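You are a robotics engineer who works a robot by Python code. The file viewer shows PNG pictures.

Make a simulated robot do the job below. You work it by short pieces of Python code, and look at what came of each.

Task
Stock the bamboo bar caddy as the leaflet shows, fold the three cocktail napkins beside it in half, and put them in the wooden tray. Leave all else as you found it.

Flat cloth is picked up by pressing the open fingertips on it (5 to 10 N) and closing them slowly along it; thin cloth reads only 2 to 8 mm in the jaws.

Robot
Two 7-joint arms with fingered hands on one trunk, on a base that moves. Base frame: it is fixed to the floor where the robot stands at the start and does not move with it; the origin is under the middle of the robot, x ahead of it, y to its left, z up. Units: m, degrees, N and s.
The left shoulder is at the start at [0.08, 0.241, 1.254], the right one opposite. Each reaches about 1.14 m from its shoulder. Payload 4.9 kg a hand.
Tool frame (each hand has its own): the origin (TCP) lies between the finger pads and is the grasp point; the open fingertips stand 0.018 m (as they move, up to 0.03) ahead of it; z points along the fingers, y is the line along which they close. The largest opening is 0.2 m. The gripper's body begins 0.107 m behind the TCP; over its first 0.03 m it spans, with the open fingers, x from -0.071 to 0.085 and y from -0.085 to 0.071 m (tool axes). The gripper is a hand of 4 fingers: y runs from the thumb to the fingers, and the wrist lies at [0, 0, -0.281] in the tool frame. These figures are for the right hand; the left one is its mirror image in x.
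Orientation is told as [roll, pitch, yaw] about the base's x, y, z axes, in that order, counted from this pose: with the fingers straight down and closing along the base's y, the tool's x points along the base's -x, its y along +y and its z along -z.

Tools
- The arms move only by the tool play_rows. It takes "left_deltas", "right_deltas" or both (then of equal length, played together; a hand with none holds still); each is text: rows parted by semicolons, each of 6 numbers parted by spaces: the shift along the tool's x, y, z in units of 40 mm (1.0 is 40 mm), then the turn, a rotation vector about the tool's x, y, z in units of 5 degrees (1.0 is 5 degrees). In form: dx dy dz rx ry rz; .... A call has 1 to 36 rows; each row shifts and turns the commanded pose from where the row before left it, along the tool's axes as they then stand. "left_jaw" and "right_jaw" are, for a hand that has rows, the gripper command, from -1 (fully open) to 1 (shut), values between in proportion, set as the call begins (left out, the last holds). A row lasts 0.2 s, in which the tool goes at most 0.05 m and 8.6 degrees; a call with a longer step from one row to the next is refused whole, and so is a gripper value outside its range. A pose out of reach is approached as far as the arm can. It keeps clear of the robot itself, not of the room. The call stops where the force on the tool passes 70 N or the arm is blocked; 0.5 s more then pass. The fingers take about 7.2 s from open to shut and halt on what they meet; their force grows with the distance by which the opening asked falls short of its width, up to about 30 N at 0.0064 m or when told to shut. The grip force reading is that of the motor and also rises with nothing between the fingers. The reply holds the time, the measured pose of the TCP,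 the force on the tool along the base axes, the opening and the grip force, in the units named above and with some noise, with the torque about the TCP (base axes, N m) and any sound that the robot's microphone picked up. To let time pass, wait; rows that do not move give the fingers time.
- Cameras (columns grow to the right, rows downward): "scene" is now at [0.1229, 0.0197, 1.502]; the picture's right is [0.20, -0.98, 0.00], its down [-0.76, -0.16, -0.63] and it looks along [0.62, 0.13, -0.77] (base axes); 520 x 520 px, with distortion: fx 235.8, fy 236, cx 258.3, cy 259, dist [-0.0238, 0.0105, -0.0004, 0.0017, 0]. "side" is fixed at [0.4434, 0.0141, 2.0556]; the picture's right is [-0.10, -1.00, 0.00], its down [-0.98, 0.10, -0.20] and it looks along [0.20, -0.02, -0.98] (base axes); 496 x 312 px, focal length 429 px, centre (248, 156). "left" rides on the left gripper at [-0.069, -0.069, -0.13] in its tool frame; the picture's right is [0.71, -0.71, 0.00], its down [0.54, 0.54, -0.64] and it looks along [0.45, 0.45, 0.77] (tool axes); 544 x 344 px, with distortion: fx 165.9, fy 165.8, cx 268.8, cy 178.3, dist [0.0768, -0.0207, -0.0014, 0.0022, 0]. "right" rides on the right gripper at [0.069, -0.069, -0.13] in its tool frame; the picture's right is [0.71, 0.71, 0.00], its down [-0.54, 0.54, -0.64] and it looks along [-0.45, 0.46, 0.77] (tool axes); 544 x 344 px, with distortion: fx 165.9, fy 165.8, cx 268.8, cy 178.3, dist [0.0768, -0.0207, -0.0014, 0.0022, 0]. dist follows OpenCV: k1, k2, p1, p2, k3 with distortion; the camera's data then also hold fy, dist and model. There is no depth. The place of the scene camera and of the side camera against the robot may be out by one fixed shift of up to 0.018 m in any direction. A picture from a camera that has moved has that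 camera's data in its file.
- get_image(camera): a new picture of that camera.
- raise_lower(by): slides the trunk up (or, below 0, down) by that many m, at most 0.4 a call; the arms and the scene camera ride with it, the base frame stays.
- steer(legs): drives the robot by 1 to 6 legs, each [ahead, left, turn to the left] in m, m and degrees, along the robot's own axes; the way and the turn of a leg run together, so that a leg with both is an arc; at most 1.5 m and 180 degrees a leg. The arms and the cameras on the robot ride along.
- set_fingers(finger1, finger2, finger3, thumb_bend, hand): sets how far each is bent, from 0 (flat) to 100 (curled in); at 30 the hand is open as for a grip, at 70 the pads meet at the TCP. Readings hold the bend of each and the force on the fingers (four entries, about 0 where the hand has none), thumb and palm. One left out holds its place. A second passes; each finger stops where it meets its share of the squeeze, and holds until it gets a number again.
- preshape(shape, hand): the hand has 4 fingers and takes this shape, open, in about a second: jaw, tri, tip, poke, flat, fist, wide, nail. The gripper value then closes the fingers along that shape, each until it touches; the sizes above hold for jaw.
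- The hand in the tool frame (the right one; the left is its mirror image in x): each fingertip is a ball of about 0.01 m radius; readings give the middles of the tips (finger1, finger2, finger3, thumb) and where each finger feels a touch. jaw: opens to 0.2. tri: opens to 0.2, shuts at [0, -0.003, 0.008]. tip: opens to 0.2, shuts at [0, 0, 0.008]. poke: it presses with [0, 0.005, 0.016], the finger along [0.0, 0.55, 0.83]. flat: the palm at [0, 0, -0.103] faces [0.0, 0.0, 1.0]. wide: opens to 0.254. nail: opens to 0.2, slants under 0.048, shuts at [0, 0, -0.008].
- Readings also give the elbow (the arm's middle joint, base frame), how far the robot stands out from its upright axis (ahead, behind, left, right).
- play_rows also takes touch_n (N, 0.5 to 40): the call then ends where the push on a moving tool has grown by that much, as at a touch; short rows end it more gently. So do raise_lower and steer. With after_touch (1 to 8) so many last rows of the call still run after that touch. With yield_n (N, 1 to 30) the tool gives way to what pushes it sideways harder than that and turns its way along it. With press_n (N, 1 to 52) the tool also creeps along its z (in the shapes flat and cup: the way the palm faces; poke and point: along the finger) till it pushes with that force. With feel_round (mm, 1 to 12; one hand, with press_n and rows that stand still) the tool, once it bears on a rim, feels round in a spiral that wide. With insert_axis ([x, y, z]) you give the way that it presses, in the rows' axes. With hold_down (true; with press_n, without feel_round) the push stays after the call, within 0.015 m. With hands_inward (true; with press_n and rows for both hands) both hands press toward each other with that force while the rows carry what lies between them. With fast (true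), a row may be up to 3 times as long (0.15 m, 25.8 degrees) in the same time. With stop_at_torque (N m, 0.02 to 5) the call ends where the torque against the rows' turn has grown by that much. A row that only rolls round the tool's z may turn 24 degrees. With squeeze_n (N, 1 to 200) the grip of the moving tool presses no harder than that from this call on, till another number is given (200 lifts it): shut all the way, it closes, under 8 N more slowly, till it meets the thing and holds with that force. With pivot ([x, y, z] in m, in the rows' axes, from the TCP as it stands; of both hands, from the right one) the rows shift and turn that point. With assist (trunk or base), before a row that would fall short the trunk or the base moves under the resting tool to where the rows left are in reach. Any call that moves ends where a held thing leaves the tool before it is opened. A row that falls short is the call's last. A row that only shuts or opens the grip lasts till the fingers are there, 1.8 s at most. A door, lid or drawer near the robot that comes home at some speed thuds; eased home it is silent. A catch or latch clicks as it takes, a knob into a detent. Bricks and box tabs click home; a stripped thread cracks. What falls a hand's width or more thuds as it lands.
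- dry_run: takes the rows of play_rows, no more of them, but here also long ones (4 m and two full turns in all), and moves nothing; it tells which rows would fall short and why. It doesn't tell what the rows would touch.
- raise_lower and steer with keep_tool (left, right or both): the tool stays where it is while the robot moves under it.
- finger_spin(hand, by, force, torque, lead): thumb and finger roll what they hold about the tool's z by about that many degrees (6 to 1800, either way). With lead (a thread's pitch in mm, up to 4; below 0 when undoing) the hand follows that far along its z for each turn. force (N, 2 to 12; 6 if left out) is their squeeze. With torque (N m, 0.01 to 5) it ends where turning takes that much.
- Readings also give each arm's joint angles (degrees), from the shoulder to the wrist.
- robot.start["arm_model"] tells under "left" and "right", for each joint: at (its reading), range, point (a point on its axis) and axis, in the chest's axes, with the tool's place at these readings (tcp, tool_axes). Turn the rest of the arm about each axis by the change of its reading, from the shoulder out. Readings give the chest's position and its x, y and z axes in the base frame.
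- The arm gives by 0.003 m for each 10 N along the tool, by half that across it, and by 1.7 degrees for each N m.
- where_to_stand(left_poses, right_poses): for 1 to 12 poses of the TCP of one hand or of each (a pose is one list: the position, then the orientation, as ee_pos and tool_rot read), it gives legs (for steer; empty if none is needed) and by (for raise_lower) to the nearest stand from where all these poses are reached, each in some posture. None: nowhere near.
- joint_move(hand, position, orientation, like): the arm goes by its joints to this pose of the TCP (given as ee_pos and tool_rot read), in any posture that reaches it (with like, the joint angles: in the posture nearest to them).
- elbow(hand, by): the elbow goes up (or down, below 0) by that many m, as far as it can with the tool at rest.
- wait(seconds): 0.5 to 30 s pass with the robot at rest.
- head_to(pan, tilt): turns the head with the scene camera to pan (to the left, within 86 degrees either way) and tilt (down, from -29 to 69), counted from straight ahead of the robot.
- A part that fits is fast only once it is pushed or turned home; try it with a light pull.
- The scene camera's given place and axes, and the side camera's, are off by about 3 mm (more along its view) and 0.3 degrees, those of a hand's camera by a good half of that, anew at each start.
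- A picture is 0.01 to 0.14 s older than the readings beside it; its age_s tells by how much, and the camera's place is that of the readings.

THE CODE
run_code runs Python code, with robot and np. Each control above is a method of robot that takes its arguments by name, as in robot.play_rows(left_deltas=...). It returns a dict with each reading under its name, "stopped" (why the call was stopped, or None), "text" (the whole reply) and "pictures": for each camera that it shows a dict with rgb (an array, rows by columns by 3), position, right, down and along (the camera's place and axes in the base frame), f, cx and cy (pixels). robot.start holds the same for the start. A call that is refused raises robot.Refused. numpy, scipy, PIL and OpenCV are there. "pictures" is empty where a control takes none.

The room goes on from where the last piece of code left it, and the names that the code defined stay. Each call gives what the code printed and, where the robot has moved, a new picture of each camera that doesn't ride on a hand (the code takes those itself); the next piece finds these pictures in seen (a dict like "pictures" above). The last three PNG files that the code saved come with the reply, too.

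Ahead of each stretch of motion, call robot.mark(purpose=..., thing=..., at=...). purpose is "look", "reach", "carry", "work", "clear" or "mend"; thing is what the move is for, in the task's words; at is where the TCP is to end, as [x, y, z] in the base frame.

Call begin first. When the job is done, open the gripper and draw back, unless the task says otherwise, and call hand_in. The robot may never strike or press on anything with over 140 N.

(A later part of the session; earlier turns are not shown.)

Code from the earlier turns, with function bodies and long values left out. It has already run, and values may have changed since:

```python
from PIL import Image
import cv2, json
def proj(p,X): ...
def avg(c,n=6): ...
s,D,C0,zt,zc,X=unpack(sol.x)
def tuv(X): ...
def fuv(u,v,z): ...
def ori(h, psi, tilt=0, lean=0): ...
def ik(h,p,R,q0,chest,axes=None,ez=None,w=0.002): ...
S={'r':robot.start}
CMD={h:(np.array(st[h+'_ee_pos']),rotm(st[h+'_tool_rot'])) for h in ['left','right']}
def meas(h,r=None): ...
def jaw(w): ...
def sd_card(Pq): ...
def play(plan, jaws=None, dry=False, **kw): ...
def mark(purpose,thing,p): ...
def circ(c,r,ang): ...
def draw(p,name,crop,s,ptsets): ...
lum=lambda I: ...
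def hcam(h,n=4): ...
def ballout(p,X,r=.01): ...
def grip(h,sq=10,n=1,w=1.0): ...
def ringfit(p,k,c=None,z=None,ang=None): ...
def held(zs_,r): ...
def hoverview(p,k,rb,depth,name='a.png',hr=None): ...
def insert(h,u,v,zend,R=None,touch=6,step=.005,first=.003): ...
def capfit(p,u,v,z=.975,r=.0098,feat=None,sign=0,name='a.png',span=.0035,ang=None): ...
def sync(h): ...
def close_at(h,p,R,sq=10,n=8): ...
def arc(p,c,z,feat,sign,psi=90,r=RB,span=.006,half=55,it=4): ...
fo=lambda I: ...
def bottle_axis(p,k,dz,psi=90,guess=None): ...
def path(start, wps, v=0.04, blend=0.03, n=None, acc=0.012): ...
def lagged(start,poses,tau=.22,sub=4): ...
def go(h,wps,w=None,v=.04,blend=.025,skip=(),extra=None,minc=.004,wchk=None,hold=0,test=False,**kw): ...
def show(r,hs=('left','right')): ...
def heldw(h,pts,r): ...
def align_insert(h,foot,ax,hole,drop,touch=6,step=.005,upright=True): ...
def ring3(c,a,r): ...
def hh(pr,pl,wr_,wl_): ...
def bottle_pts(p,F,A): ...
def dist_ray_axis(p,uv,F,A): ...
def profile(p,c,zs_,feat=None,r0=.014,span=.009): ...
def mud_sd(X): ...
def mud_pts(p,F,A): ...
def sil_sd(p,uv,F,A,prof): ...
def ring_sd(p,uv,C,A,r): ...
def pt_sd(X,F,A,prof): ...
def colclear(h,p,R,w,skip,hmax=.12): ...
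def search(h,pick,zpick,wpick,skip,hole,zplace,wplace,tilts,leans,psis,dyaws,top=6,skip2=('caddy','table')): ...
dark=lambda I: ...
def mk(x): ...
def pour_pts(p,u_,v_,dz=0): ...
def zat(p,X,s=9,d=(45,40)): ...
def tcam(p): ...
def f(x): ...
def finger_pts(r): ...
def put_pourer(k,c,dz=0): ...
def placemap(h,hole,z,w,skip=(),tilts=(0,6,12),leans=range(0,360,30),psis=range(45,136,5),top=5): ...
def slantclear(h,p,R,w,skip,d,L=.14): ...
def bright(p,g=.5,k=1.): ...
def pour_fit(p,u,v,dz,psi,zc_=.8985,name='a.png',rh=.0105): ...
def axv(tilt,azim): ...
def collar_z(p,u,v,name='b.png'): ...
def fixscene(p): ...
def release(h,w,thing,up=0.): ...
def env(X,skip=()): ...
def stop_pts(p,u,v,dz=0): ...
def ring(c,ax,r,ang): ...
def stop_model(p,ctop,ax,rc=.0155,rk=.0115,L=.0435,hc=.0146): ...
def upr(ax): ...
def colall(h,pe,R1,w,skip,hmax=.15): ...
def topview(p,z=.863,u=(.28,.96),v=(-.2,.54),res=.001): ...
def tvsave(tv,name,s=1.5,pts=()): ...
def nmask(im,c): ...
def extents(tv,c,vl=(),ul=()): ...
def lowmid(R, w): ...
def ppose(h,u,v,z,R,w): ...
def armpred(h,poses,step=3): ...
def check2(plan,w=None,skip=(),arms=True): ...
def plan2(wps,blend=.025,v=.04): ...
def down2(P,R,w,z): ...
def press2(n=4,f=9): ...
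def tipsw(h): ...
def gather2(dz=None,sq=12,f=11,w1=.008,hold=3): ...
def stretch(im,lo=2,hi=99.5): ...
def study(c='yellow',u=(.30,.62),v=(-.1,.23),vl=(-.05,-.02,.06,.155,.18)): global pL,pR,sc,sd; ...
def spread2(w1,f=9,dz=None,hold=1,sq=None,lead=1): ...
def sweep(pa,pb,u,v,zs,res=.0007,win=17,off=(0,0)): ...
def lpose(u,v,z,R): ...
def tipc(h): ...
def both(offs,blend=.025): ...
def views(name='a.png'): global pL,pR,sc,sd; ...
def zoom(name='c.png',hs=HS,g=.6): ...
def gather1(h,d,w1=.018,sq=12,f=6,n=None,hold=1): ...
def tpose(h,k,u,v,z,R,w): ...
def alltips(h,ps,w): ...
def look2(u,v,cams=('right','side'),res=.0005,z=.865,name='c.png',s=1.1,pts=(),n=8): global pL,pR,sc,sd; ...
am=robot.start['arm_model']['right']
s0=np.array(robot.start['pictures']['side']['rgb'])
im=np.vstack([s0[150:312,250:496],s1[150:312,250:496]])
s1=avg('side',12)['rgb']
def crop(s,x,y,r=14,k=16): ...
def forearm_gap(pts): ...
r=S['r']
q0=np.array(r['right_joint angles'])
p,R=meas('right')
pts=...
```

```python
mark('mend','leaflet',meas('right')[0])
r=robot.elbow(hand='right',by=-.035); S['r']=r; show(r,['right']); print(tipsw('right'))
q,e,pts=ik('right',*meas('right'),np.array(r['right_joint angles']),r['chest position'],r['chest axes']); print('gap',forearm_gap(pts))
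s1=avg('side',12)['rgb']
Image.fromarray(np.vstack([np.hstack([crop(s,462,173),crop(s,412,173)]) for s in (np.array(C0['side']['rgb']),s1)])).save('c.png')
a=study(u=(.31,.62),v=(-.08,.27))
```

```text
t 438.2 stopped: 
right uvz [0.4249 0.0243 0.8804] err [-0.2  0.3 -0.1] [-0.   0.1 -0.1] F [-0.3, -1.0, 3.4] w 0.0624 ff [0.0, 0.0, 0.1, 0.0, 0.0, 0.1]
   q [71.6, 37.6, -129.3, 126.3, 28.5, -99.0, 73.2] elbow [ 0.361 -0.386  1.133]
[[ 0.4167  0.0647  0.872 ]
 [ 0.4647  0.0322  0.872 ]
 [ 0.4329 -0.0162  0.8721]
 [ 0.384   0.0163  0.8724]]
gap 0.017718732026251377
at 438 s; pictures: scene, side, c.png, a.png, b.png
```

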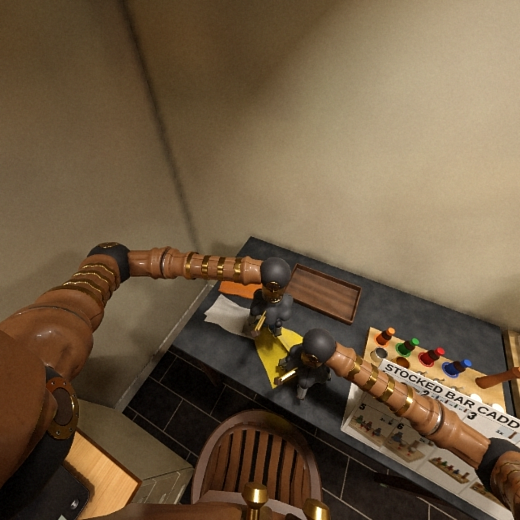

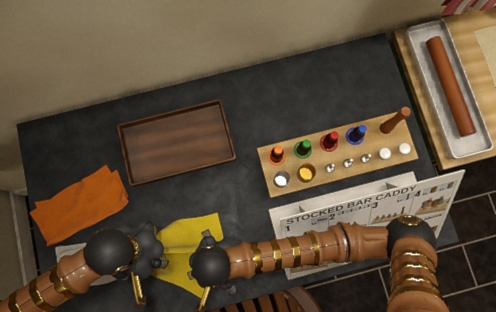

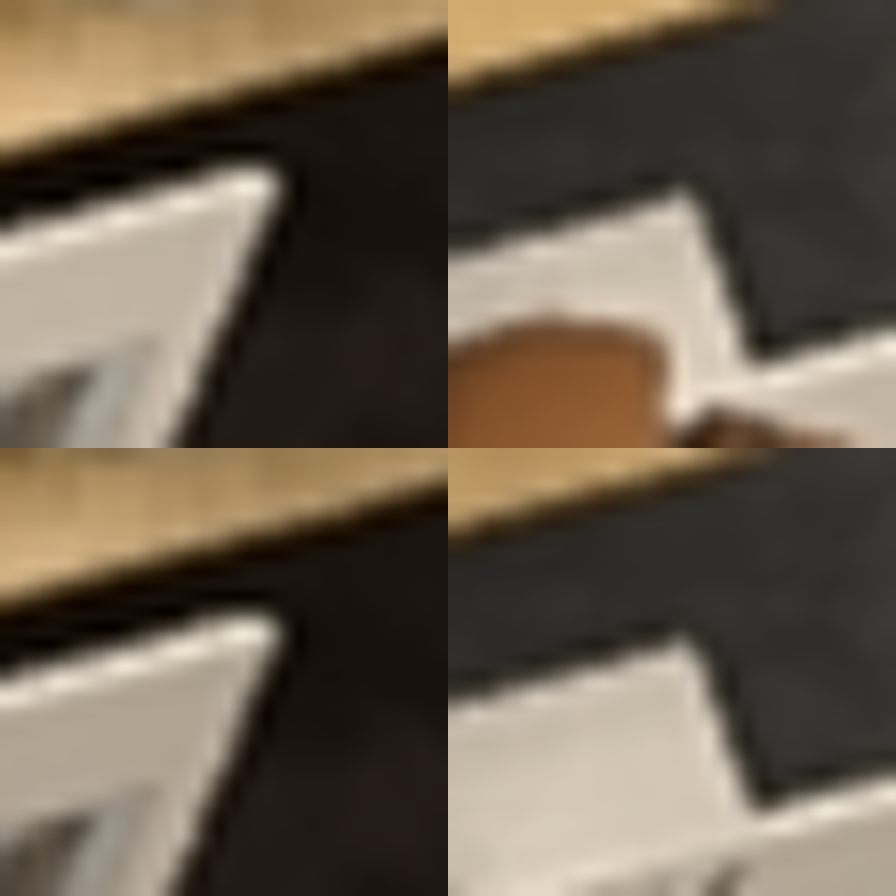

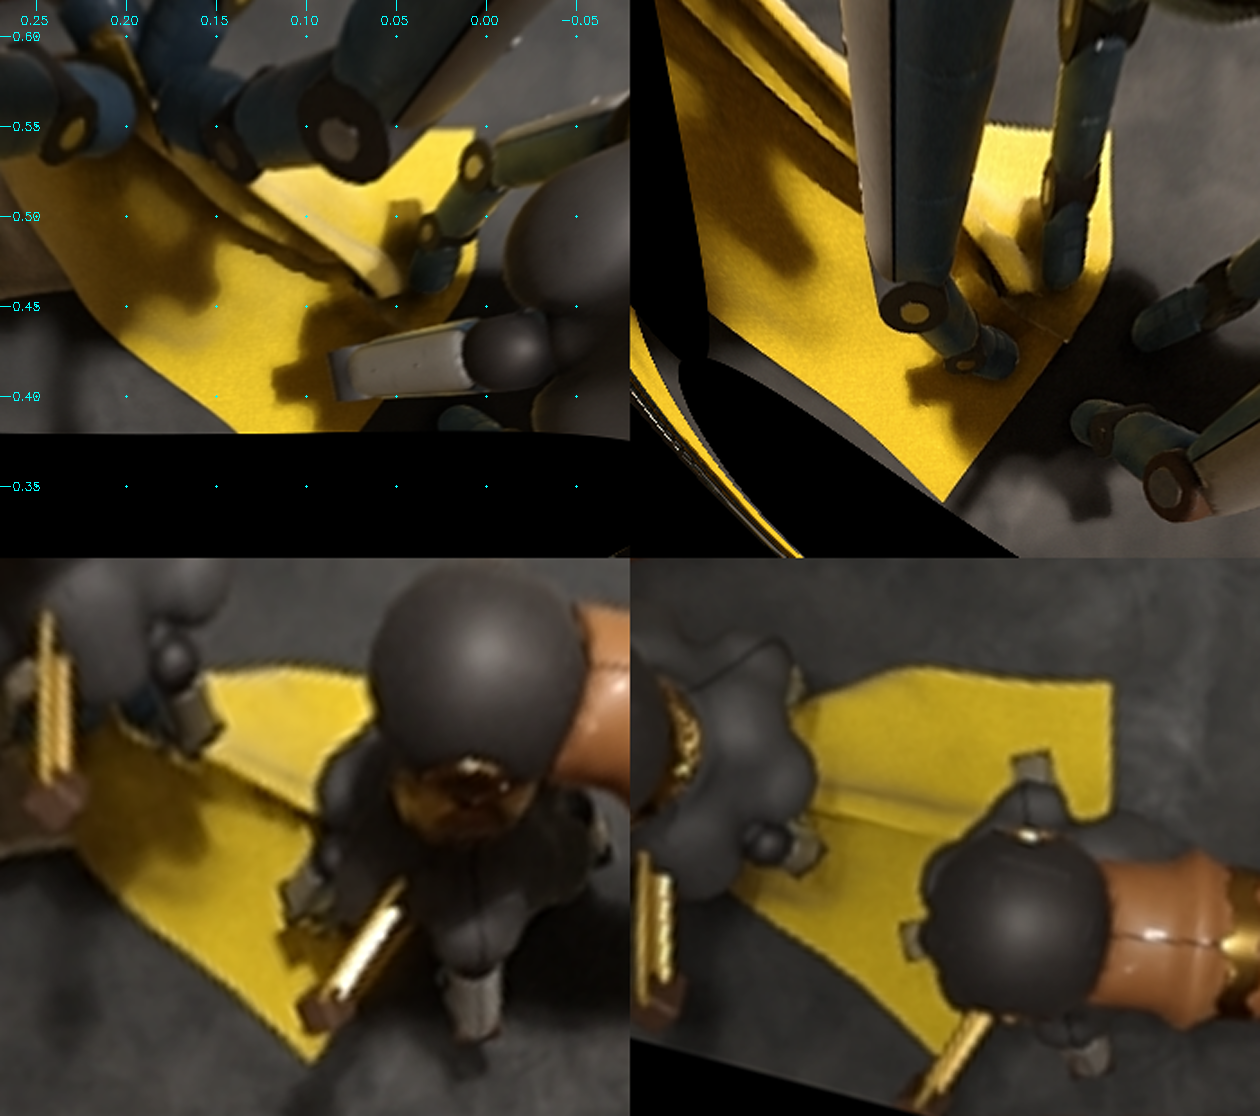

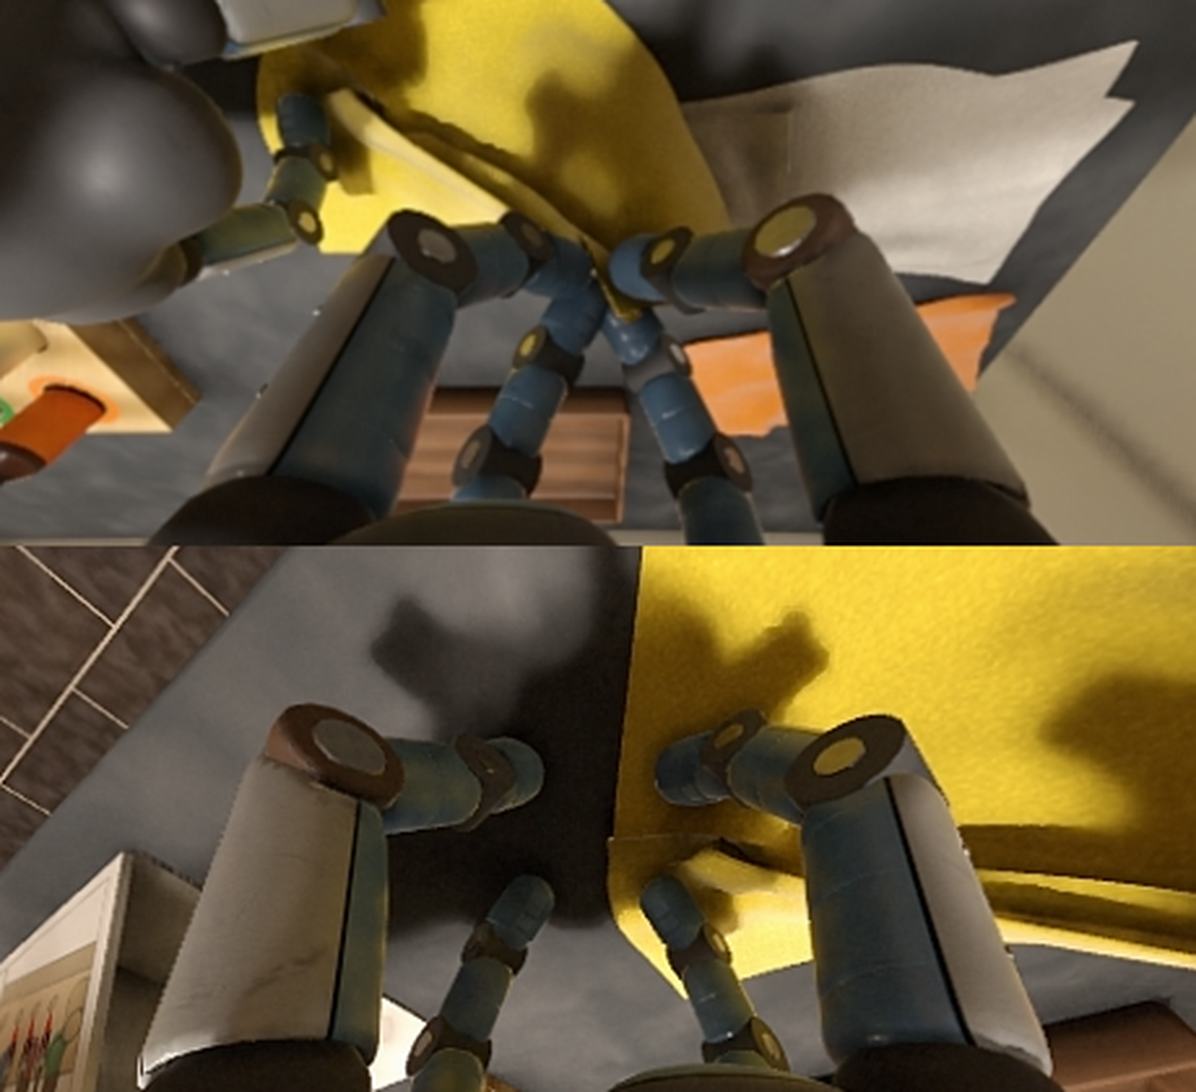

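```python
def armgap(h,poses,step=2):
    r=S['r']; q=np.array(r[h+'_joint angles']); g=[]
    for p,R in poses[::step]+[poses[-1]]:
        q,e,pts=ik(h,p,R,q,r['chest position'],r['chest axes']); g.append(forearm_gap(pts))
    print('forearm-card gap',np.round(np.array(g)*1e3).tolist(),'elbow',tuv(pts[3]).round(3),'q',q.round(0)); return min(g)
def gaps(h):
    t=tipsw(h); g=[round(float(np.linalg.norm(t[i]-t[j]))*1e3,1) for i,j in ((0,1),(1,2),(2,3),(3,0),(0,2),(1,3))]; print(h,t.round(4).tolist(),g); return g
d=fuv(.0057,.0082,-.003); p,R=meas('right'); assert armgap('right',[(p+d,R)])>.008
mark('reach','yellow napkin',p+d)
r=gather1('right',d,w1=.016,f=6,hold=1); show(r,['right']); gaps('right')
a=study(u=(.31,.62),v=(-.08,.27))
```

```text
forearm-card gap [13.0, 13.0] elbow [ 0.363 -0.376  1.128] q [  70.   36. -127.  124.   29.  -99.   72.]
t 440.7 stopped: 
right uvz [0.432  0.0322 0.8803] err [0. 0. 0.] [0. 0. 0.] F [1.5, -1.6, 9.5] w 0.0156 ff [0.1, 0.1, 0.0, 0.0, 1.6, 0.1]
   q [70.2, 36.6, -127.6, 125.3, 28.1, -99.6, 72.9] elbow [ 0.363 -0.377  1.13 ]
right [[0.4291, 0.0499, 0.8727], [0.4502, 0.0337, 0.8718], [0.436, 0.0146, 0.8718], [0.4143, 0.0287, 0.8709]] [26.6, 23.8, 26.0, 25.9, 36.0, 36.3]
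at 441 s; pictures: scene, side, a.png, b.png
```

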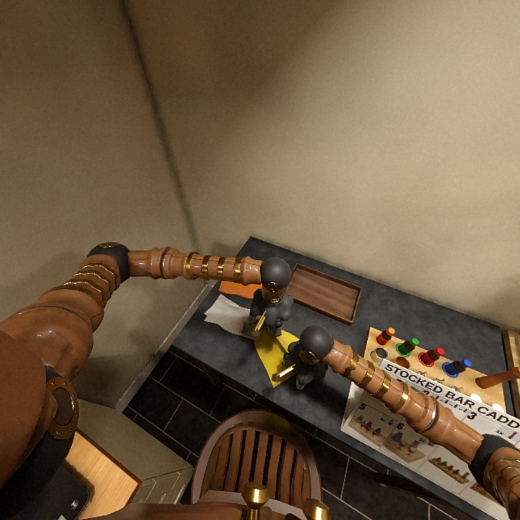

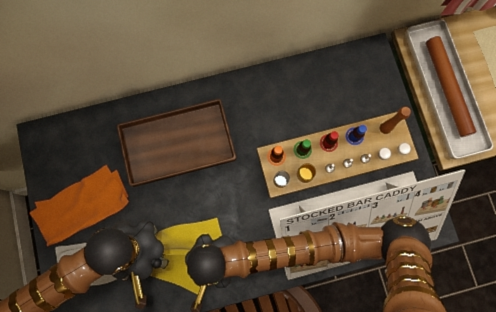

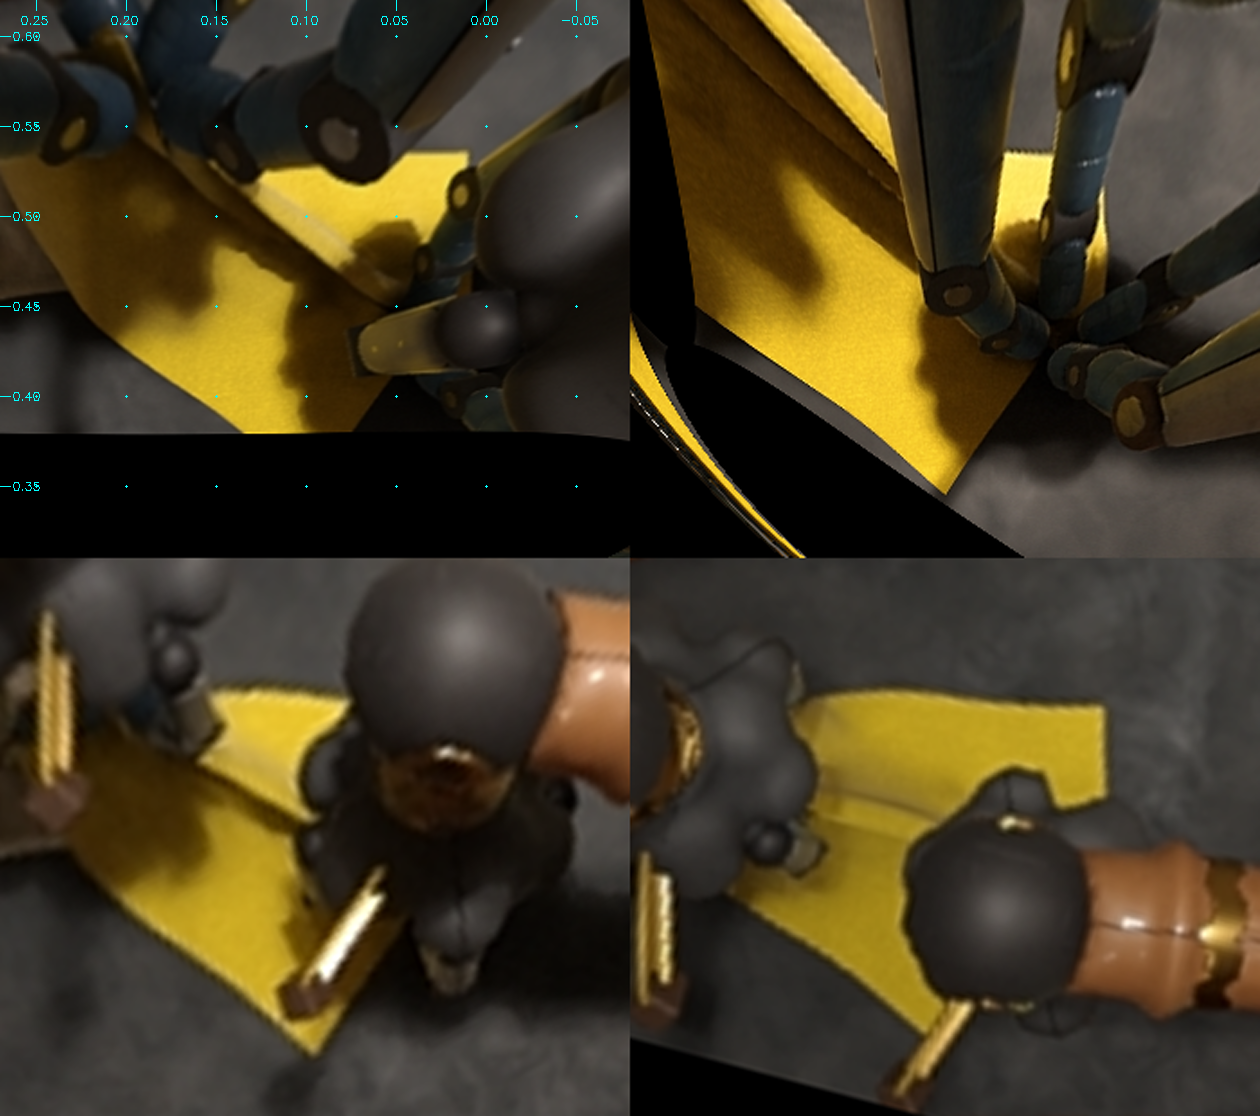

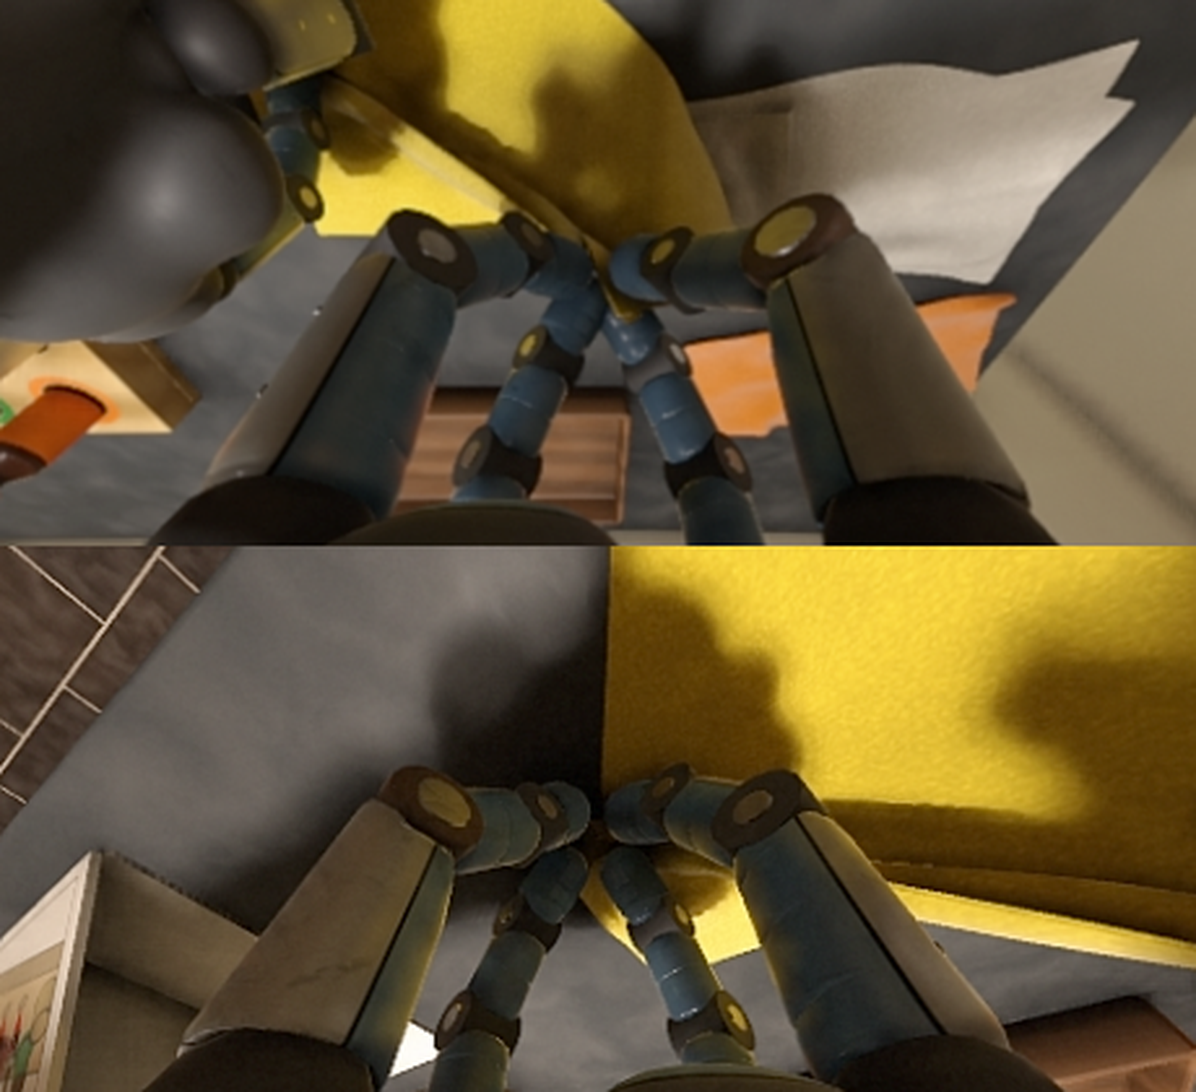

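```python
pL=hcam('left',12); pR=hcam('right',12)
def zoom(p,X,r=45,k=7,g=.55):
    c=proj(p,np.array([X]))[0]; x,y=int(c[0]),int(c[1]); im=np.pad(p['rgb'],((r,r),(r,r),(0,0)))[y:y+2*r,x:x+2*r].astype(float)/255
    im=(np.clip(im/np.percentile(im,99),0,1)**g*255).astype(np.uint8); return cv2.resize(im,None,fx=k,fy=k,interpolation=cv2.INTER_CUBIC)
Image.fromarray(np.hstack([zoom(p,fuv(.445,.05,.87)) for p in (pL,pR)])).save('a.png')
```

```text
Traceback (most recent call last):
  File "code189", line 5, in <module>
    Image.fromarray(np.hstack([zoom(p,fuv(.445,.05,.87)) for p in (pL,pR)])).save('a.png')
                               ~~~~^^^^^^^^^^^^^^^^^^^^^
  File "code189", line 3, in zoom
    c=proj(p,np.array([X]))[0]; x,y=int(c[0]),int(c[1]); im=np.pad(p['rgb'],((r,r),(r,r),(0,0)))[y:y+2*r,x:x+2*r].astype(float)/255
                                        ~^^^
IndexError: invalid index to scalar variable.
at 441 s; pictures: none, as the robot has not moved
```

```python
def zoom(p,X,r=45,k=7,g=.55):
    c=np.array(proj(p,np.array([X]))).reshape(-1); x,y=int(c[0]),int(c[1]); im=np.pad(p['rgb'],((r,r),(r,r),(0,0)))[y:y+2*r,x:x+2*r].astype(float)/255
    im=(np.clip(im/np.percentile(im,99),0,1)**g*255).astype(np.uint8); return cv2.resize(im,None,fx=k,fy=k,interpolation=cv2.INTER_CUBIC)
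Image.fromarray(np.hstack([zoom(p,fuv(.445,.05,.87)) for p in (pL,pR)])).save('a.png')
```

```text
at 441 s; pictures: a.png
```

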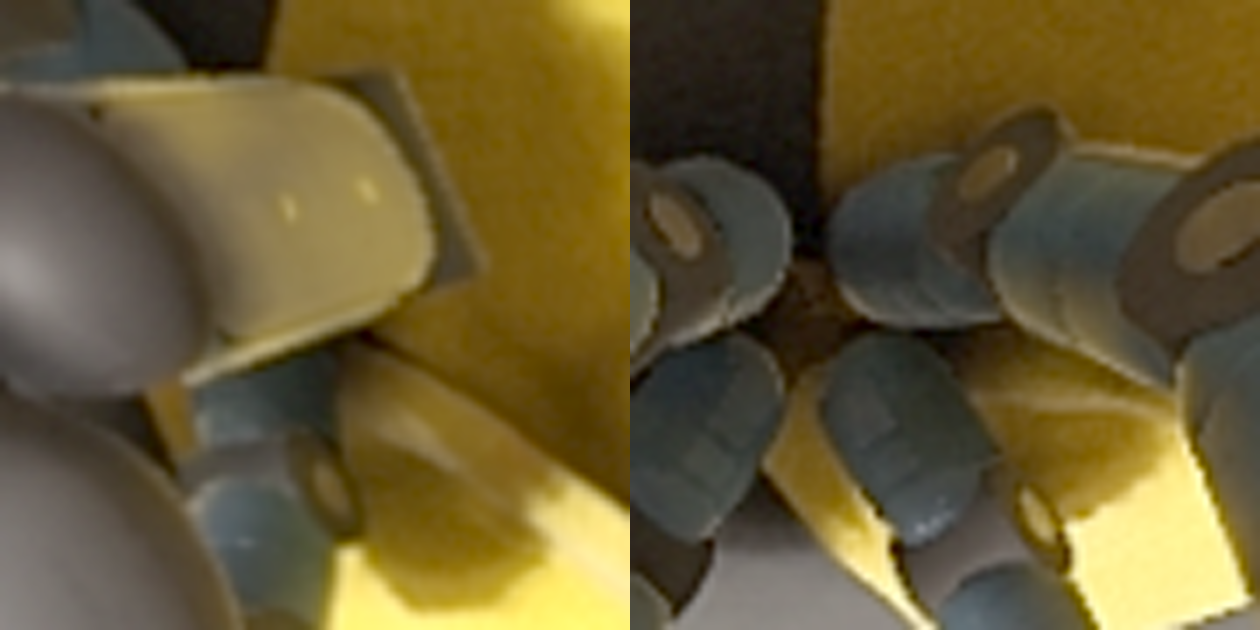

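```python
sync('right'); p,R0_=CMD['right']; w=.05; R=ori('right',156)
tg=lpose(.440,.037,.875,R); print(alltips('right',tg,w))
ps=path(CMD['right'],[(p+[0,0,.02],R0_,.008),(tg[0]+[0,0,.02],R,.008),tg+(.008,)],blend=.008)
c,ok=check2({'right':ps},{'right':w},skip=['table'],arms=False); d=min(hh(q,meas('left'),w,.025) for q in ps); print(d)
armgap('right',ps+[(tg[0]+fuv(.004,.009,-.006),R)])
```

```text
[[0.4275 0.0697 0.875 ]
 [0.4727 0.0495 0.875 ]
 [0.4525 0.0043 0.875 ]
 [0.4073 0.0245 0.875 ]]
right 12 rows [('card', 98), ('easel', 109), ('caddy', 132), ('tray', 159)] 
every row is in reach
0.022256084228496037
forearm-card gap [15.0, 15.0, 11.0, 8.0, 5.0, 3.0, -2.0, -2.0] elbow [ 0.385 -0.364  1.133] q [  65.   37. -123.  122.   31.  -98.   64.]
at 441 s; pictures: scene, side
```

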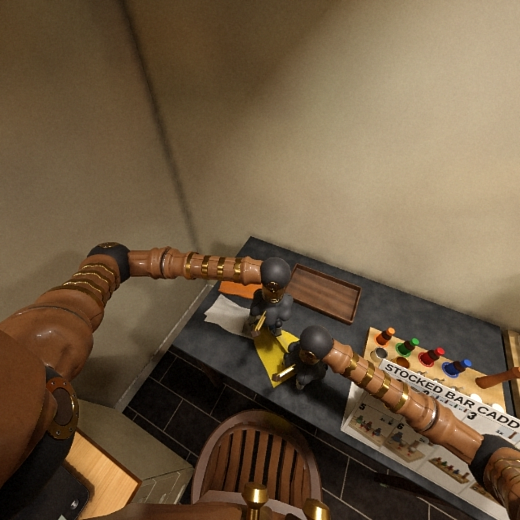

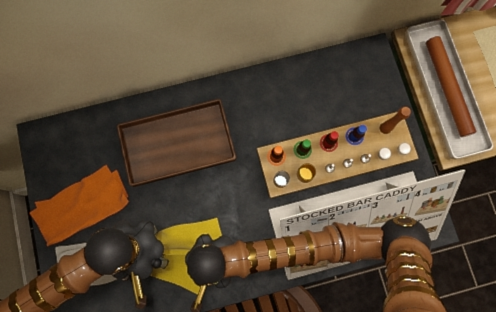

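```python
mark('mend','yellow napkin',tg[0])
r=robot.elbow(hand='right',by=-.024); S['r']=r; show(r,['right'])
sync('right'); p,R0_=CMD['right']; w=.05; R=ori('right',152)
tg=lpose(.4385,.038,.875,R); print(alltips('right',tg,w))
ps=path(CMD['right'],[(p+[0,0,.02],R0_,.008),(tg[0]+[0,0,.02],R,.008),tg+(.008,)],blend=.008)
c,ok=check2({'right':ps},{'right':w},skip=['table'],arms=False); d=min(hh(q,meas('left'),w,.025) for q in ps); print(d)
g=armgap('right',ps+[(tg[0]+fuv(.005,.01,-.006),R)])
assert ok and g>.008 and d>.01
r=play({'right':ps[:2]}); r=play({'right':ps[2:]},{'right':jaw(w)}); sync('right'); r=play({'right':[CMD['right']]*3},press_n=7); show(r,['right']); gaps('right')
a=study(u=(.31,.62),v=(-.08,.27))
Image.fromarray(np.hstack([zoom(p,fuv(.45,.055,.87)) for p in (pL,pR)])).save('c.png')
```

```text
t 441.9 stopped: 
right uvz [0.4307 0.0323 0.8798] err [-1.3 -0.1 -0.5] [ 0.3  0.1 -0.1] F [-0.3, 0.1, 8.8] w 0.0154 ff [0.0, 0.0, 1.4, 0.0, 2.9, 0.0]
   q [79.4, 30.4, -130.4, 125.3, 23.1, -103.3, 65.0] elbow [ 0.312 -0.362  1.104]
[[0.4283 0.0715 0.875 ]
 [0.472  0.0482 0.875 ]
 [0.4487 0.0045 0.875 ]
 [0.405  0.0278 0.875 ]]
right 10 rows [('card', 98), ('easel', 109), ('caddy', 136), ('tray', 159)] 
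every row is in reach
0.021702375867757612
forearm-card gap [30.0, 32.0, 30.0, 27.0, 23.0, 18.0, 18.0] elbow [ 0.322 -0.344  1.099] q [  75.   29. -125.  122.   24. -103.   58.]
t 445.6 stopped: 
right uvz [0.4386 0.0383 0.8801] err [0. 0. 0.] [0. 0. 0.] F [0.7, -0.8, 6.0] w 0.0492 ff [0.0, 0.0, 0.0, 0.0, 1.3, 0.1]
   q [69.8, 35.3, -126.1, 124.2, 27.9, -100.2, 65.7] elbow [ 0.36  -0.368  1.125]
right [[0.4281, 0.0715, 0.8718], [0.473, 0.0486, 0.872], [0.4485, 0.0054, 0.8723], [0.4056, 0.0278, 0.8721]] [50.4, 49.6, 48.4, 49.2, 69.1, 70.5]
at 446 s; pictures: scene, side, a.png, b.png, c.png
```

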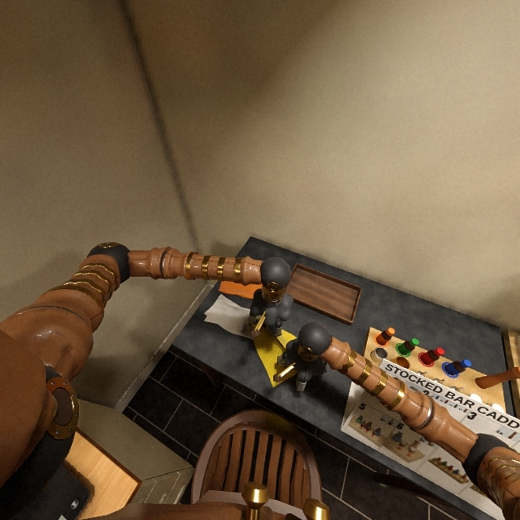

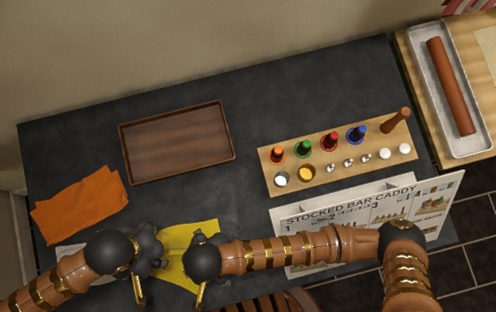

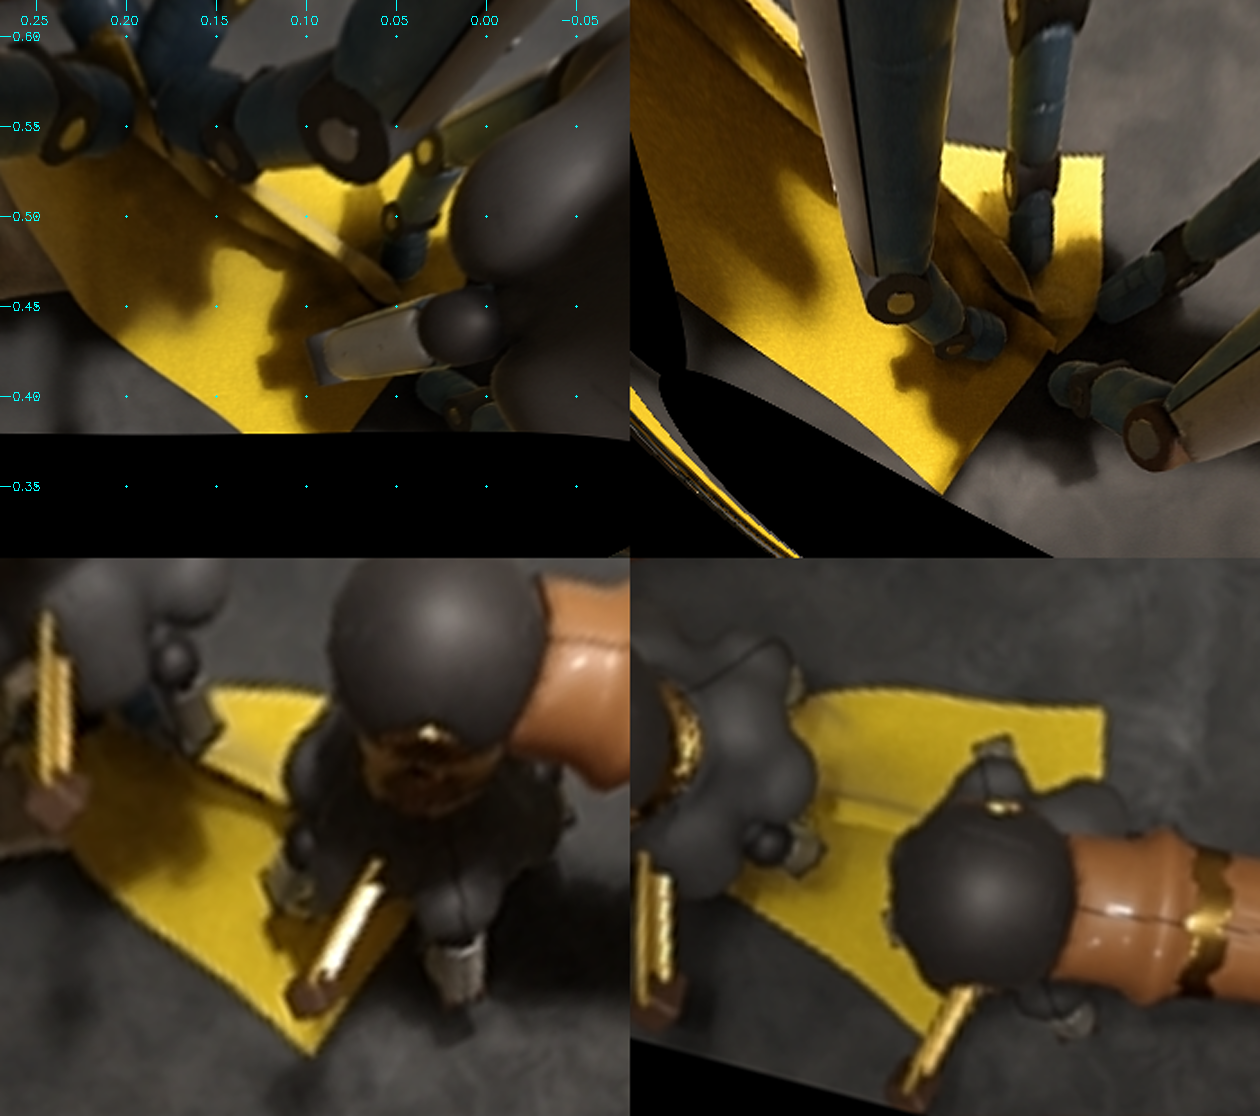

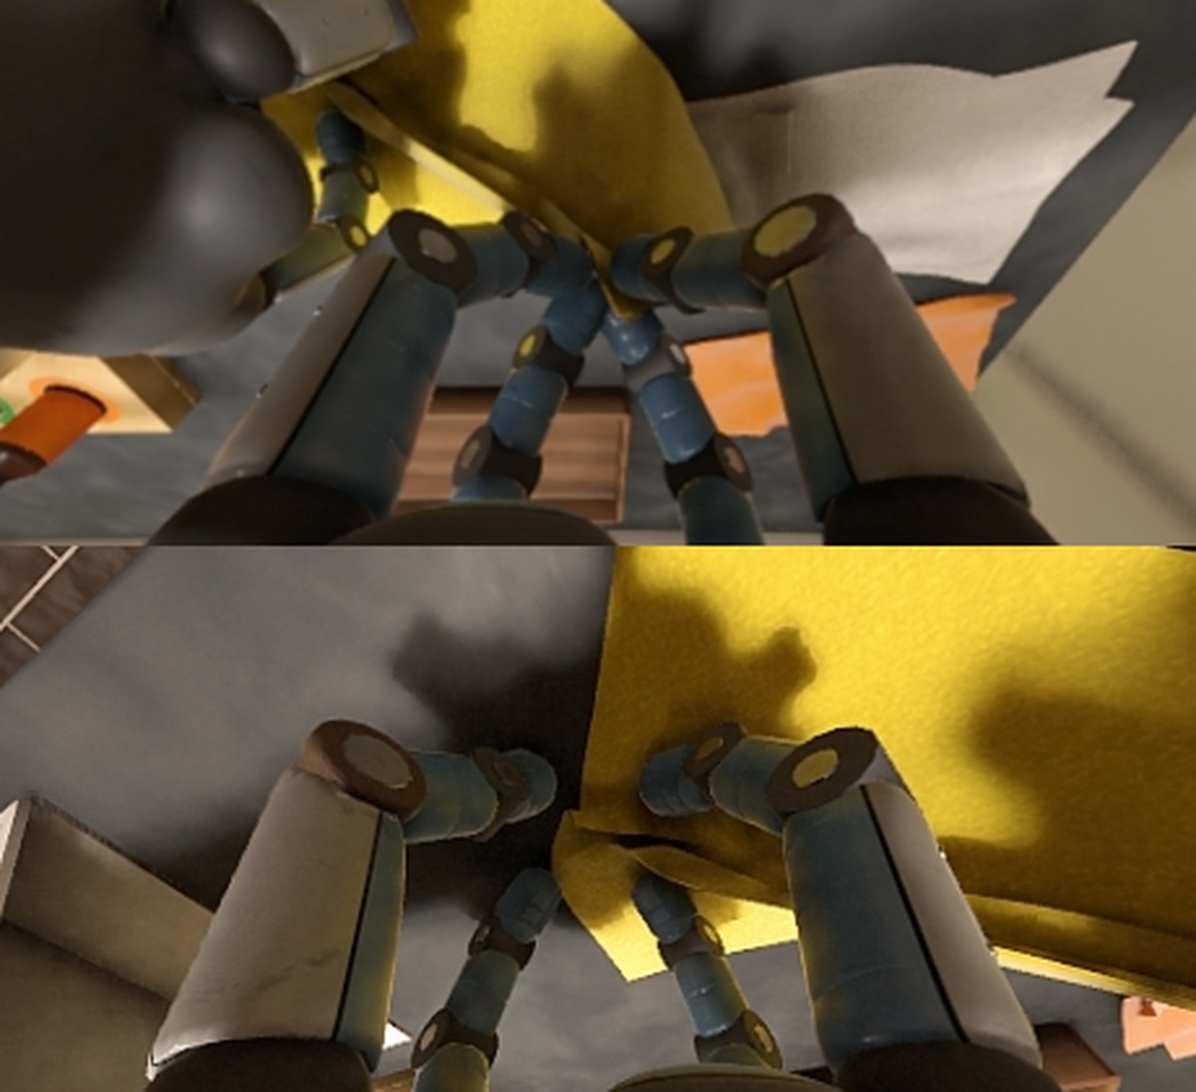

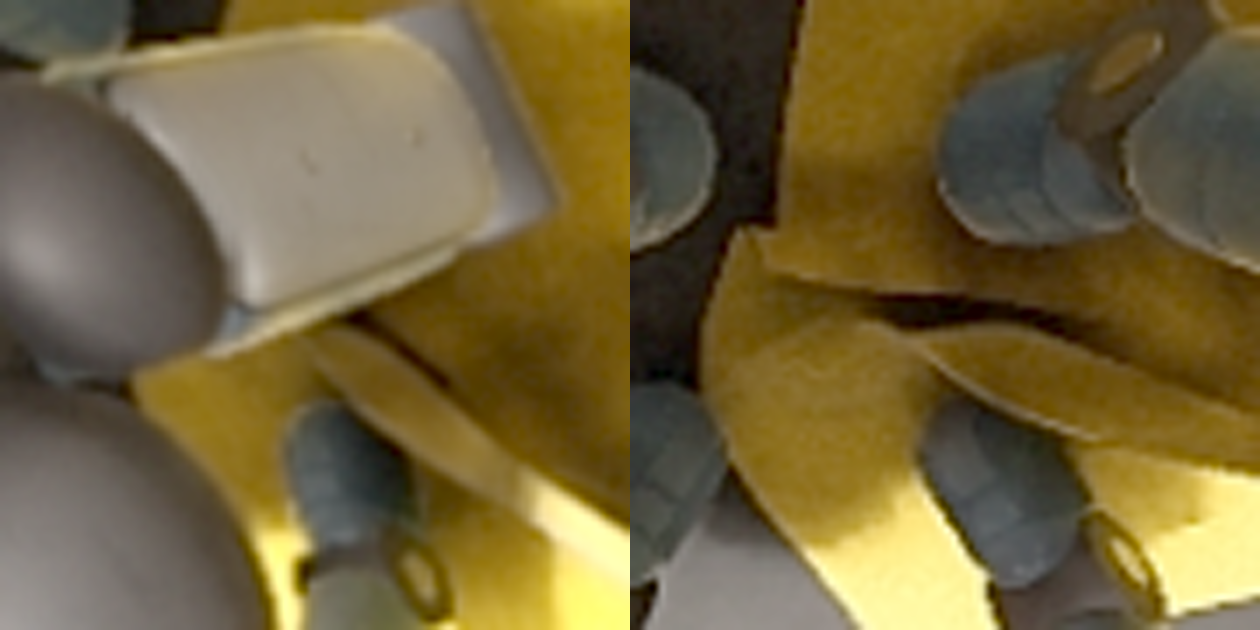

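```python
d=fuv(.002,.010,-.002); p,R=meas('right'); g=armgap('right',[(p,R),(p+d,R)],step=1); assert g>.005
mark('reach','yellow napkin',p+d)
r=gather1('right',d,w1=.014,f=6,hold=0); show(r,['right']); gaps('right')
sync('right'); r=play({'right':[CMD['right']]*3},{'right':1.},press_n=4,squeeze_n=12); show(r,['right']); gaps('right')
armgap('right',[meas('right')])
a=study(u=(.31,.62),v=(-.08,.27))
Image.fromarray(np.hstack([zoom(p,fuv(.45,.055,.87)) for p in (pL,pR)])).save('c.png')
```

```text
forearm-card gap [10.0, 8.0, 8.0] elbow [ 0.361 -0.357  1.119] q [  68.   34. -124.  122.   28. -101.   65.]
t 447.3 stopped: 
right uvz [0.4414 0.0475 0.8784] err [0. 0. 0.] [0. 0. 0.] F [1.1, -2.0, 4.5] w 0.018 ff [0.0, 0.0, 0.0, 0.0, 0.0, 0.0]
   q [68.3, 34.1, -124.6, 123.0, 27.6, -100.8, 65.4] elbow [ 0.361 -0.358  1.121]
right [[0.4383, 0.0579, 0.8751], [0.4551, 0.051, 0.8749], [0.4461, 0.039, 0.8762], [0.4318, 0.0439, 0.8747]] [18.2, 15.1, 15.2, 15.4, 20.5, 24.4]
t 448.1 stopped: 
right uvz [0.4414 0.0476 0.8784] err [0. 0. 0.] [0. 0. 0.] F [1.0, -2.1, 4.5] w 0.018 ff [0.0, 0.0, 0.0, 0.0, 0.1, 0.0]
   q [68.3, 34.1, -124.6, 123.0, 27.6, -100.7, 65.4] elbow [ 0.361 -0.358  1.121]
right [[0.4383, 0.058, 0.8751], [0.4552, 0.0511, 0.8749], [0.4461, 0.0391, 0.8762], [0.4318, 0.044, 0.8747]] [18.2, 15.1, 15.2, 15.4, 20.5, 24.4]
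forearm-card gap [7.0, 7.0] elbow [ 0.362 -0.357  1.119] q [  68.   34. -124.  122.   28. -101.   65.]
at 448 s; pictures: scene, side, a.png, b.png, c.png
```

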